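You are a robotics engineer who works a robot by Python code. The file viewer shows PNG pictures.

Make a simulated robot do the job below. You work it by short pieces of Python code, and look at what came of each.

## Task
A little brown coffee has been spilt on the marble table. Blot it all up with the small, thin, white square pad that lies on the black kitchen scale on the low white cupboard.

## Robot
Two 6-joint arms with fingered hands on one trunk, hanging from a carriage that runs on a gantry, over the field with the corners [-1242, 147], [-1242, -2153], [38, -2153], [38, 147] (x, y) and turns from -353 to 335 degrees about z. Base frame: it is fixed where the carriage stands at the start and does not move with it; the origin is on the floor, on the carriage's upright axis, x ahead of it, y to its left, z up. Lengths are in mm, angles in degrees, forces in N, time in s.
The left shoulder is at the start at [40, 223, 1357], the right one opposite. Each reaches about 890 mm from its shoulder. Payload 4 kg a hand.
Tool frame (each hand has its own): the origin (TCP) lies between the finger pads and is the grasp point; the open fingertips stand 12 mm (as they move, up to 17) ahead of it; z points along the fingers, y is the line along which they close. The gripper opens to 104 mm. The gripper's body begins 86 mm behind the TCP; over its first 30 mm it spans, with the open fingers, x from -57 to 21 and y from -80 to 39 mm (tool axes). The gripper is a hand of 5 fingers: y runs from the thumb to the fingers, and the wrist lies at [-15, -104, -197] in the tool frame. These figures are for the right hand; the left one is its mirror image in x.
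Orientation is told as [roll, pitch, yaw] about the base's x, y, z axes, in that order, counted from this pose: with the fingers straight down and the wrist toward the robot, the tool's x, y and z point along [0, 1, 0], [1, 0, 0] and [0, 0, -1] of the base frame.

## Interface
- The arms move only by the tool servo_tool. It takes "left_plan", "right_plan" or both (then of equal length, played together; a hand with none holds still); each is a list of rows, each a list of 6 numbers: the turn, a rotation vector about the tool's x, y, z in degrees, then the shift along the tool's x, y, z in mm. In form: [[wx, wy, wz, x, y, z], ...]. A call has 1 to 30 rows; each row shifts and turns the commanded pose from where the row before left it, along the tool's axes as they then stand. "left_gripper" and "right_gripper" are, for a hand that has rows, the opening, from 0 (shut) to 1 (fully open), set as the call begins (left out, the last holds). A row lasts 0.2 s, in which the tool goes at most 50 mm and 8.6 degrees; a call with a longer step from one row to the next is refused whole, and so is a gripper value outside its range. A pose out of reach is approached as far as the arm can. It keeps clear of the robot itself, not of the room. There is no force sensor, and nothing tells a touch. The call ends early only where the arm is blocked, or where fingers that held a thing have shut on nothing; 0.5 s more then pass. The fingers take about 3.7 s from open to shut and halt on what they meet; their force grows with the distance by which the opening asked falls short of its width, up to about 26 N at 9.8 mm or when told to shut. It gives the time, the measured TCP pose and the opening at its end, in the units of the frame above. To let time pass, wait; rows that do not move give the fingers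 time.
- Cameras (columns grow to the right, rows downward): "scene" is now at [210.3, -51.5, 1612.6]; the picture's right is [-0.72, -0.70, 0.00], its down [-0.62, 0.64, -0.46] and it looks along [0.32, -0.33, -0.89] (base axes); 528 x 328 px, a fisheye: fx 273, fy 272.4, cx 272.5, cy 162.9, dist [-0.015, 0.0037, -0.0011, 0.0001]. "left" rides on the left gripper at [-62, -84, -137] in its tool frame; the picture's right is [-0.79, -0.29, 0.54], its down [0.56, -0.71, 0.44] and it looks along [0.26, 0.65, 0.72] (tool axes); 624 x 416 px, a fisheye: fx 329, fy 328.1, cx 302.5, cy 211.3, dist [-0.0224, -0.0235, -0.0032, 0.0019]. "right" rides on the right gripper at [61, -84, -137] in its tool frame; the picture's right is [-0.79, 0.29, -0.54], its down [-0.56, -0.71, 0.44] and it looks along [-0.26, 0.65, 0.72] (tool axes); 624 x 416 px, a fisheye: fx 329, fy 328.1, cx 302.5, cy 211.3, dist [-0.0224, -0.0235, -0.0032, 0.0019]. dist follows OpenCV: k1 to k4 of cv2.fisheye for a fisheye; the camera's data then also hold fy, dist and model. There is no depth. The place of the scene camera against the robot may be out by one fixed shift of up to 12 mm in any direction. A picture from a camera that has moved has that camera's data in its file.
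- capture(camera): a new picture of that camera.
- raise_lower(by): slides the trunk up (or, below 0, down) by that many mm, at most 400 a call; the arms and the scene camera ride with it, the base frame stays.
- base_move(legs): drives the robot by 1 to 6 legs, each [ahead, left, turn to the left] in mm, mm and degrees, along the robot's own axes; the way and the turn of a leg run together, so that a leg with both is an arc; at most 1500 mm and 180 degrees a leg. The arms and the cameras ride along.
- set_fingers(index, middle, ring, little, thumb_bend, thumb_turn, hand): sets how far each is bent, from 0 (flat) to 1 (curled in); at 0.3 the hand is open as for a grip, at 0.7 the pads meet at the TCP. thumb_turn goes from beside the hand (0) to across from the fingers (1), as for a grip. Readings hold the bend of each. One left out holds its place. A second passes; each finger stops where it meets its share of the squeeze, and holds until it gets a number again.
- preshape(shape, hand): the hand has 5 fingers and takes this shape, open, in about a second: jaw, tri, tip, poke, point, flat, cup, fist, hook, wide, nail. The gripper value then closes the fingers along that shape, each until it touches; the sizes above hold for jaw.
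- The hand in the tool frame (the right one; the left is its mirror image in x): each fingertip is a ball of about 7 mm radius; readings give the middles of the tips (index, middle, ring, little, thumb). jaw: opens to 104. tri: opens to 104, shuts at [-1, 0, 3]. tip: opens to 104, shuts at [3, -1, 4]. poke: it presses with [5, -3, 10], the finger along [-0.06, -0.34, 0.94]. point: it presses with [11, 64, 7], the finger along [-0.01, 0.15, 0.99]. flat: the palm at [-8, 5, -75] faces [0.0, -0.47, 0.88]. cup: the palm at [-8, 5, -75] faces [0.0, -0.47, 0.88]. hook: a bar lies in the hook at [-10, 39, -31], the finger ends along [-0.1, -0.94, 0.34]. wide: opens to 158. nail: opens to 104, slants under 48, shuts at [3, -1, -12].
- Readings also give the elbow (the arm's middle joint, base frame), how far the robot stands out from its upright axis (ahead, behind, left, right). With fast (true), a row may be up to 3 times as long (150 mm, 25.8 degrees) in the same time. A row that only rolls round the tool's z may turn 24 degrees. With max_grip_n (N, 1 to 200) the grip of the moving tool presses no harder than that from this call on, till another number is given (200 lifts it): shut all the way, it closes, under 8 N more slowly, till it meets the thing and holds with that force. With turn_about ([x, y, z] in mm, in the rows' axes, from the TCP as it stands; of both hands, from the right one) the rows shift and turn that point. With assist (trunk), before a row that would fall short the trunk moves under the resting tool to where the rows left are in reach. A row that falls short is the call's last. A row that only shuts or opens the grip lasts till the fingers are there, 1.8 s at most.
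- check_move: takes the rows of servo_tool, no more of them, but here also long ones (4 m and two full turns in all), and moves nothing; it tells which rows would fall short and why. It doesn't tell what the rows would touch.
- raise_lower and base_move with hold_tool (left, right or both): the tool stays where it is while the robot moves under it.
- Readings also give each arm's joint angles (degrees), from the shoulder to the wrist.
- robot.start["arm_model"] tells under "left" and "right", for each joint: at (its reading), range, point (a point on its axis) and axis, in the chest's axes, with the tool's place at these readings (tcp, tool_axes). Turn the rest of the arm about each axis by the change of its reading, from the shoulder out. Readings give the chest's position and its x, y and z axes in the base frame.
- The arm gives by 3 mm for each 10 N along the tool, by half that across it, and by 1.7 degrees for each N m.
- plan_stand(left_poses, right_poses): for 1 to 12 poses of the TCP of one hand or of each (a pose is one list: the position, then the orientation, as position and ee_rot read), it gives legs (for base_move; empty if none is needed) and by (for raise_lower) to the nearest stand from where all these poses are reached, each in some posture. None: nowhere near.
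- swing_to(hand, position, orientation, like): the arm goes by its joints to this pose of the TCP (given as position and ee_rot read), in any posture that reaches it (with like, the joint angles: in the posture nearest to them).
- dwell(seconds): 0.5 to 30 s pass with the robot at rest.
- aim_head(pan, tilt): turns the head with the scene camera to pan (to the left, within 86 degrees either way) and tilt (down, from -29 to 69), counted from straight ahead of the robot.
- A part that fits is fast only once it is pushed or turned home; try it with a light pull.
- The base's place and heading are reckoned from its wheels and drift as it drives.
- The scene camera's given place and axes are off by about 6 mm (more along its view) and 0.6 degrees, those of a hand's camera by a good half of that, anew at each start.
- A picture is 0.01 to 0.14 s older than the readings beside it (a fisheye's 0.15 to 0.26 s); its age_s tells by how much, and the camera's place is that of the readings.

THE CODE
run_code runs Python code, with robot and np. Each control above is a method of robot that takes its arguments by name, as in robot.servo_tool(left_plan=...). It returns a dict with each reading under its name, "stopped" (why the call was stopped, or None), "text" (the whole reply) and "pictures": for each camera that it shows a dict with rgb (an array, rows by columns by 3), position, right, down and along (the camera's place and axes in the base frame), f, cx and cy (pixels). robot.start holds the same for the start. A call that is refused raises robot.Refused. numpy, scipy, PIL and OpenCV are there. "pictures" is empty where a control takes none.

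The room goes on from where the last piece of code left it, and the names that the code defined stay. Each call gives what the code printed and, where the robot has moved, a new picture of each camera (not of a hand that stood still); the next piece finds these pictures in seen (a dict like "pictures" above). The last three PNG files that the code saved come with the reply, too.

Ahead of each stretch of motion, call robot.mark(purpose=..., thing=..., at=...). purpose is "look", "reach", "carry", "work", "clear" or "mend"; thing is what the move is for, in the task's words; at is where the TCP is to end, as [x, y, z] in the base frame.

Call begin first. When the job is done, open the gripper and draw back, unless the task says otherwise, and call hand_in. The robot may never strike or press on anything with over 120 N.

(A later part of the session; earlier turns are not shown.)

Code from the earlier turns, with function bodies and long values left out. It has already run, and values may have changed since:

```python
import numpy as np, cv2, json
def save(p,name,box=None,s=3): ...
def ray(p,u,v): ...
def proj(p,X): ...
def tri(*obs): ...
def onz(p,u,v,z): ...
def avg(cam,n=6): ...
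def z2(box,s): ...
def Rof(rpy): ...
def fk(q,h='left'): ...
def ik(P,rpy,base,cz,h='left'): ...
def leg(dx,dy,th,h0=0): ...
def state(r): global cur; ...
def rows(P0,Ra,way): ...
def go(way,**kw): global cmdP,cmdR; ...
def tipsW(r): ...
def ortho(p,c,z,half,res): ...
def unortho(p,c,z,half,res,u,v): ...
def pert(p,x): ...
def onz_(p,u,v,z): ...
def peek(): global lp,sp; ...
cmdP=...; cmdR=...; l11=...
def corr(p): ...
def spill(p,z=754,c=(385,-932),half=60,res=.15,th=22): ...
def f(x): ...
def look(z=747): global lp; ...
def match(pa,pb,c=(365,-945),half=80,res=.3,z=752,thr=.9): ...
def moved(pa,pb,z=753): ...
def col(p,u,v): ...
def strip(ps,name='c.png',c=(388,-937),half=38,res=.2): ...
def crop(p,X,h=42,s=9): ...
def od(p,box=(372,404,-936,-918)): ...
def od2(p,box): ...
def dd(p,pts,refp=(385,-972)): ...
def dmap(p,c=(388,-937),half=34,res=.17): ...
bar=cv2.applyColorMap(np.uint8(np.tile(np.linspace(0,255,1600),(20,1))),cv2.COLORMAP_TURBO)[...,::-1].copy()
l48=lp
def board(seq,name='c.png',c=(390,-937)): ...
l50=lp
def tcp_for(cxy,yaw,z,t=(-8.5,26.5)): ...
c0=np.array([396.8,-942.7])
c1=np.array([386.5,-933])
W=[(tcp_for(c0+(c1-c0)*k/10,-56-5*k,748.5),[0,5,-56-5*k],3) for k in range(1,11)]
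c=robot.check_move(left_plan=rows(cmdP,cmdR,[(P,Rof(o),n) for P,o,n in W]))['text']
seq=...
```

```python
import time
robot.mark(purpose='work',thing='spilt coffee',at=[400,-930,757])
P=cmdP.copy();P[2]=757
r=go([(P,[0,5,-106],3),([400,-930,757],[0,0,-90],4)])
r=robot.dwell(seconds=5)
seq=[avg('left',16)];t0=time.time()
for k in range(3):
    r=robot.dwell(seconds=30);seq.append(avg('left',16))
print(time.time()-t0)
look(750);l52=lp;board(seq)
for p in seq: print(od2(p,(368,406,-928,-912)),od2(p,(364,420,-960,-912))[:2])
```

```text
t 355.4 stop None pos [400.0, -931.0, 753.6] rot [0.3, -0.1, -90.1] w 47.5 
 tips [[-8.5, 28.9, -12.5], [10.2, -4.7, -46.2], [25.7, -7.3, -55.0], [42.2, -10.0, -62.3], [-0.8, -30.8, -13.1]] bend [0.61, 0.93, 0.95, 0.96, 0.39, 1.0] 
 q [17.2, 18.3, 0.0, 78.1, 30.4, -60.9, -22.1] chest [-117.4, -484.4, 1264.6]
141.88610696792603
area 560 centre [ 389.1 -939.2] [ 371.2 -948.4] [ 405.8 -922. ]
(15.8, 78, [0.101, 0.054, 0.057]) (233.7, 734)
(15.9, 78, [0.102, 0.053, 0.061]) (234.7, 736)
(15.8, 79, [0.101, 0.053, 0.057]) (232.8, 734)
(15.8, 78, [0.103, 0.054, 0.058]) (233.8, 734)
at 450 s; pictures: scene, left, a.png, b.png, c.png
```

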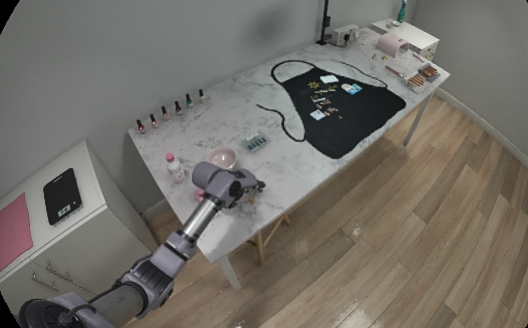

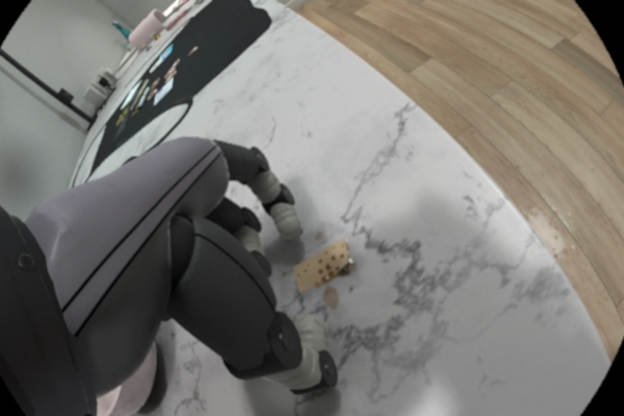

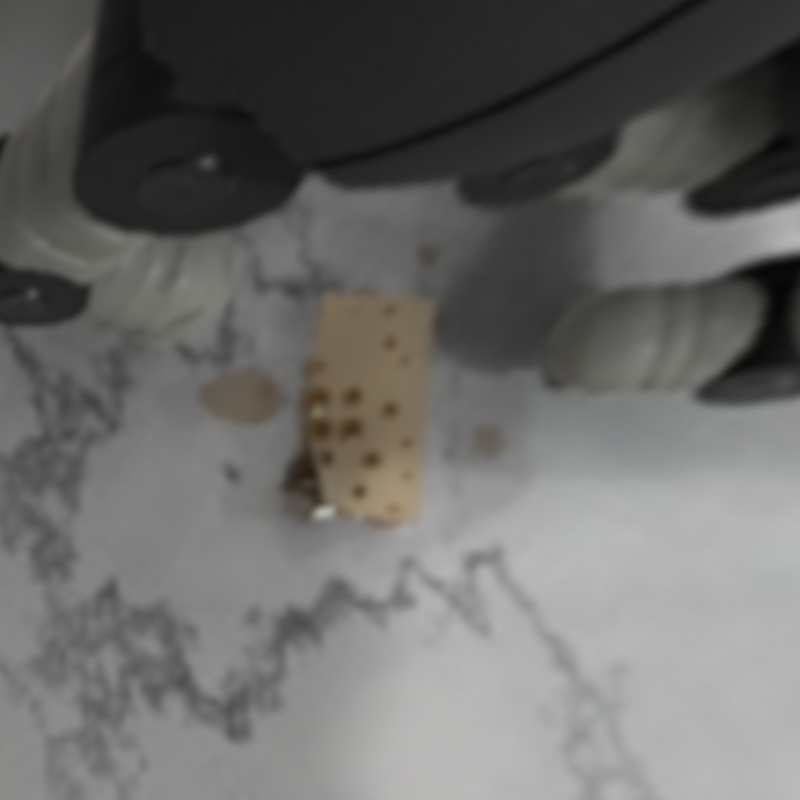

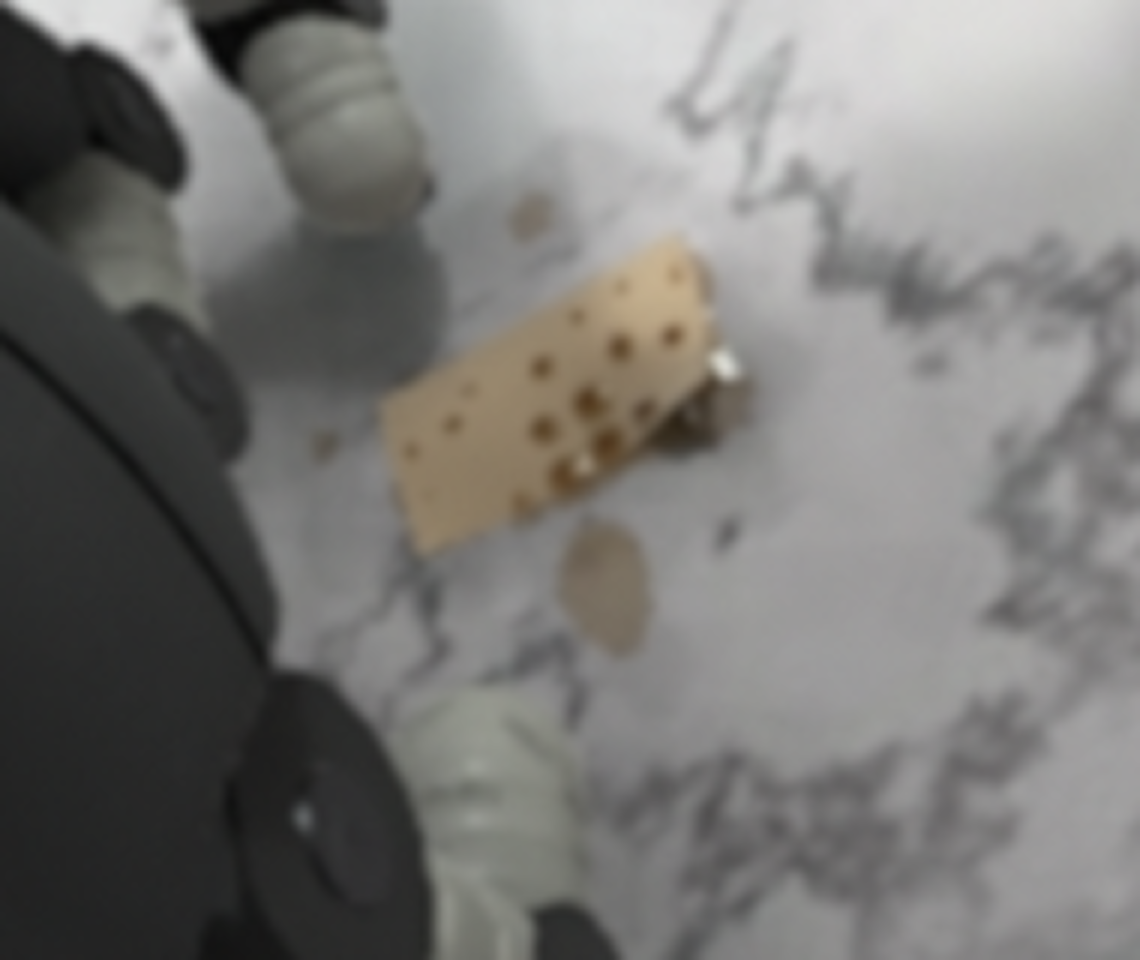

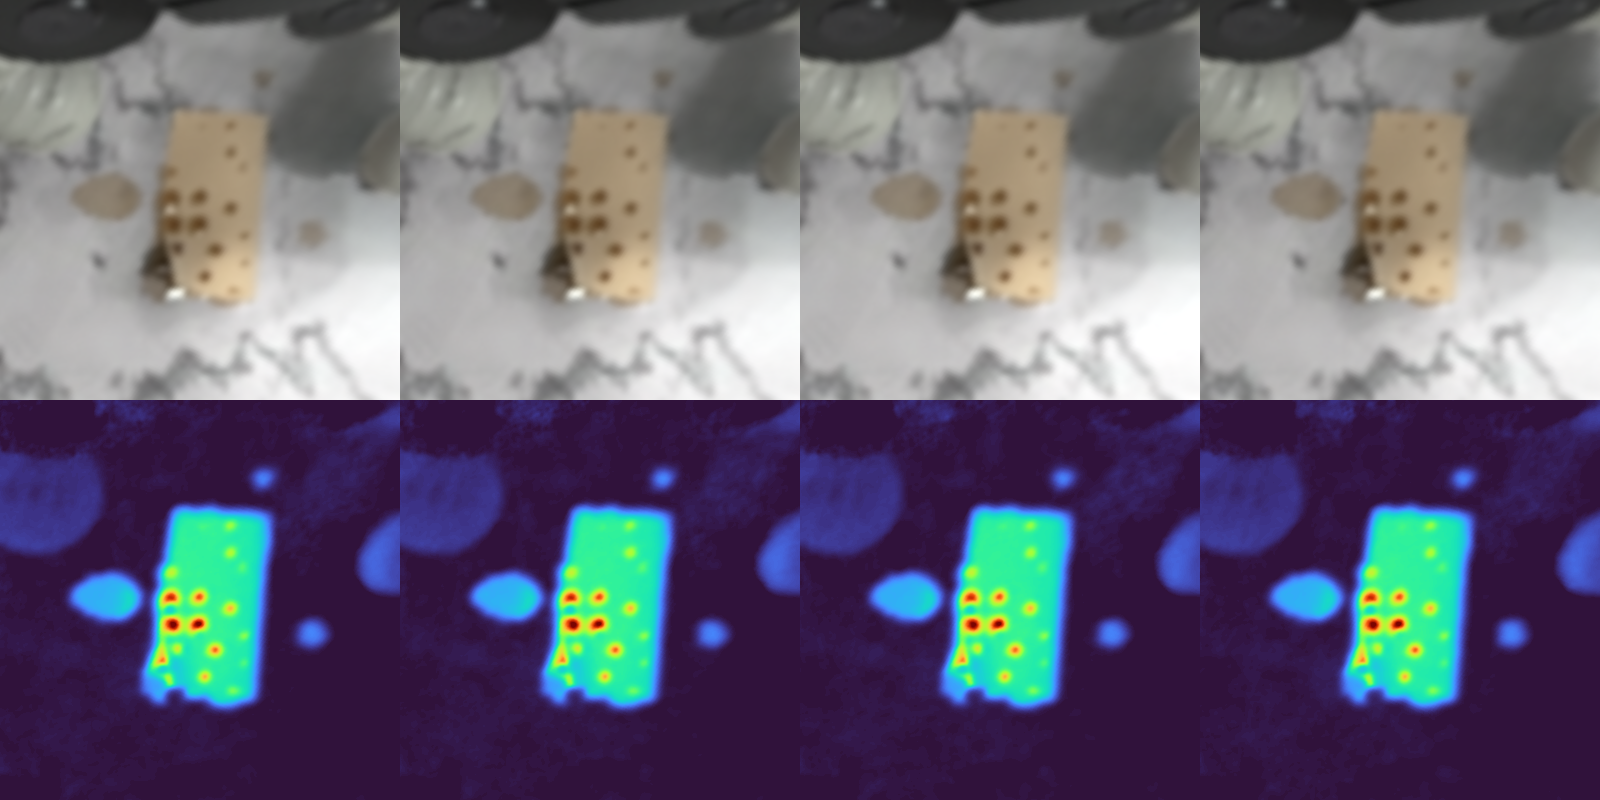

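```python
W=[([400,-930,800],[0,0,-88],3),([370,-870,860],[0,0,-70],4),([335,-800,890],[0,0,-55],4)]
c=robot.check_move(left_plan=rows(cmdP,cmdR,[(P,Rof(o),n) for P,o,n in W]))['text'];print(c)
if c.startswith('every'):
    robot.mark(purpose='clear',thing='white square pad',at=W[-1][0])
    r=go(W,left_gripper=1.0,max_grip_n=200)
    scF=avg('scene');lF=avg('left')
    save(scF,'a.png',(130,90,330,260),5)
    board([l11,lF])
```

```text
every row is in reach
left fingertips at the last pose, as now bent (base frame): [[343.0, -830.0, 898.0], [339.0, -792.0, 933.0], [351.0, -780.0, 941.0], [362.0, -769.0, 948.0], [315.0, -777.0, 899.0]]
t 453.0 stop None pos [332.8, -800.4, 884.5] rot [0.1, -0.4, -54.9] w 103.9 
 tips [[-11.3, 57.7, 3.1], [10.2, -4.7, -46.2], [25.7, -7.3, -55.0], [42.2, -10.0, -62.3], [0.4, -59.0, 1.6]] bend [0.3, 0.93, 0.95, 0.96, 0.33, 0.98] 
 q [-4.7, 14.5, 0.0, 127.1, -0.8, -87.7, 24.9] chest [-117.5, -484.7, 1264.6]
at 453 s; pictures: scene, left, a.png, c.png
```

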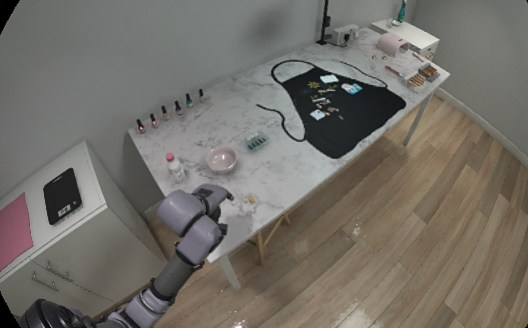

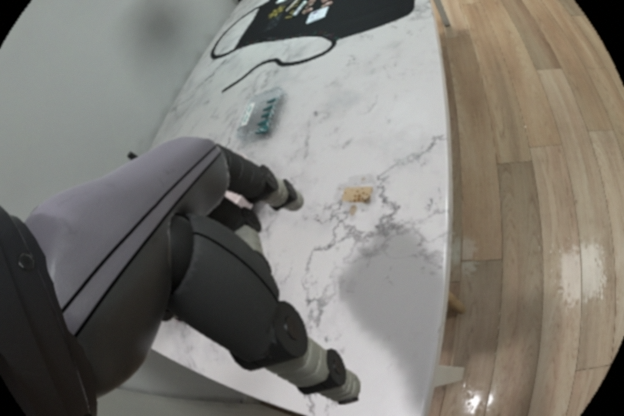

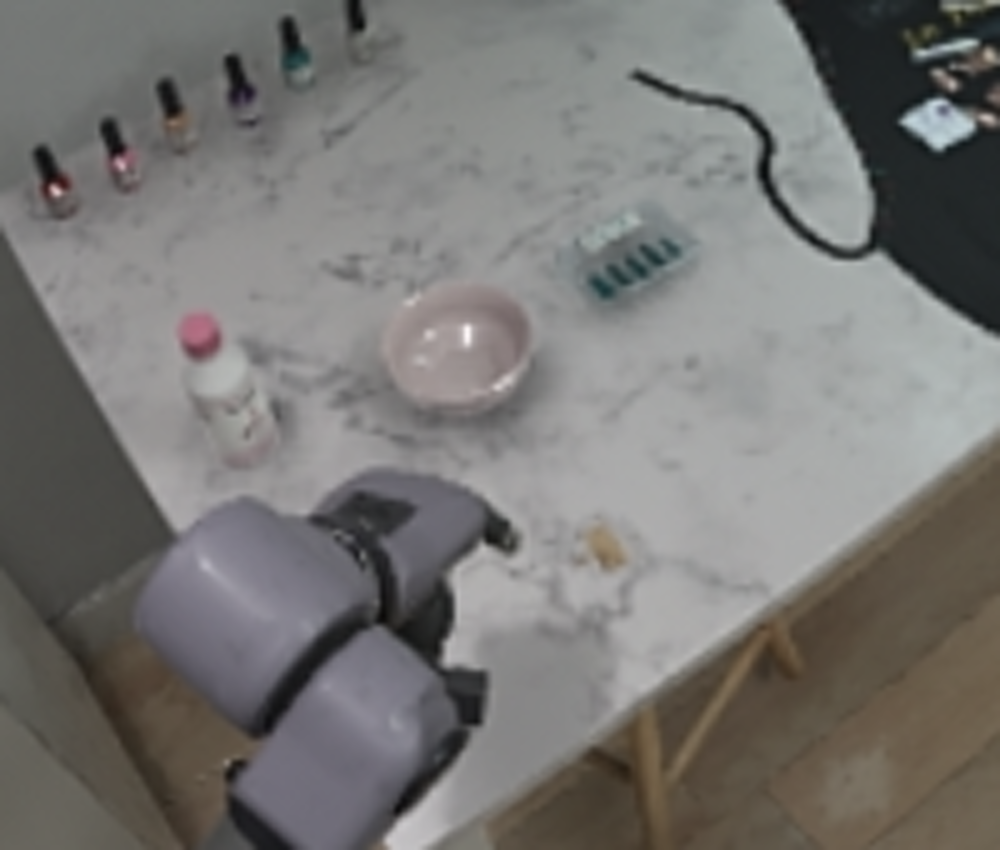

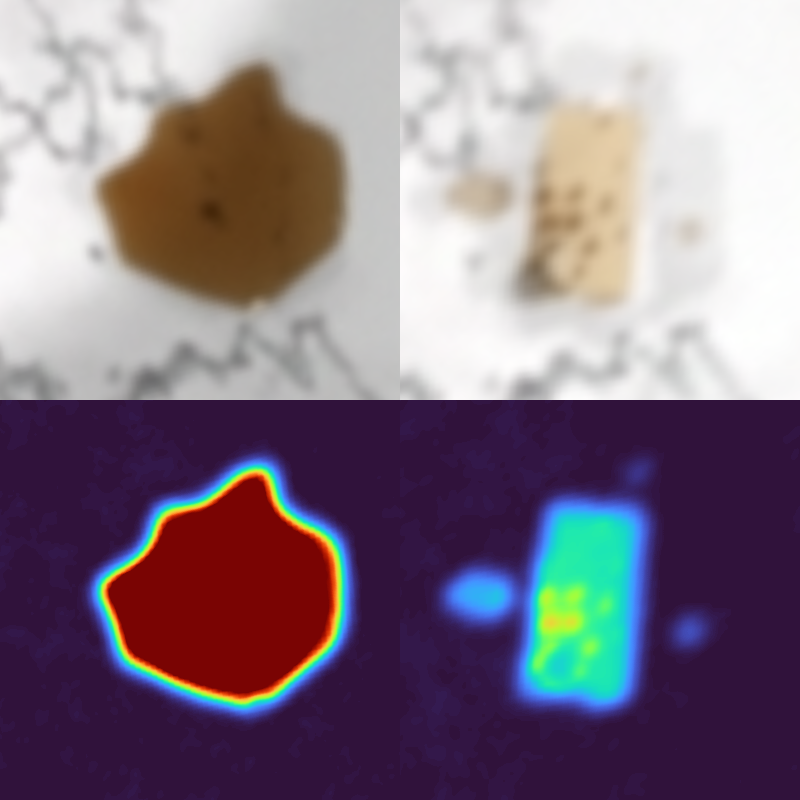

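Request:
hand_in()

```text
Handed in.
```

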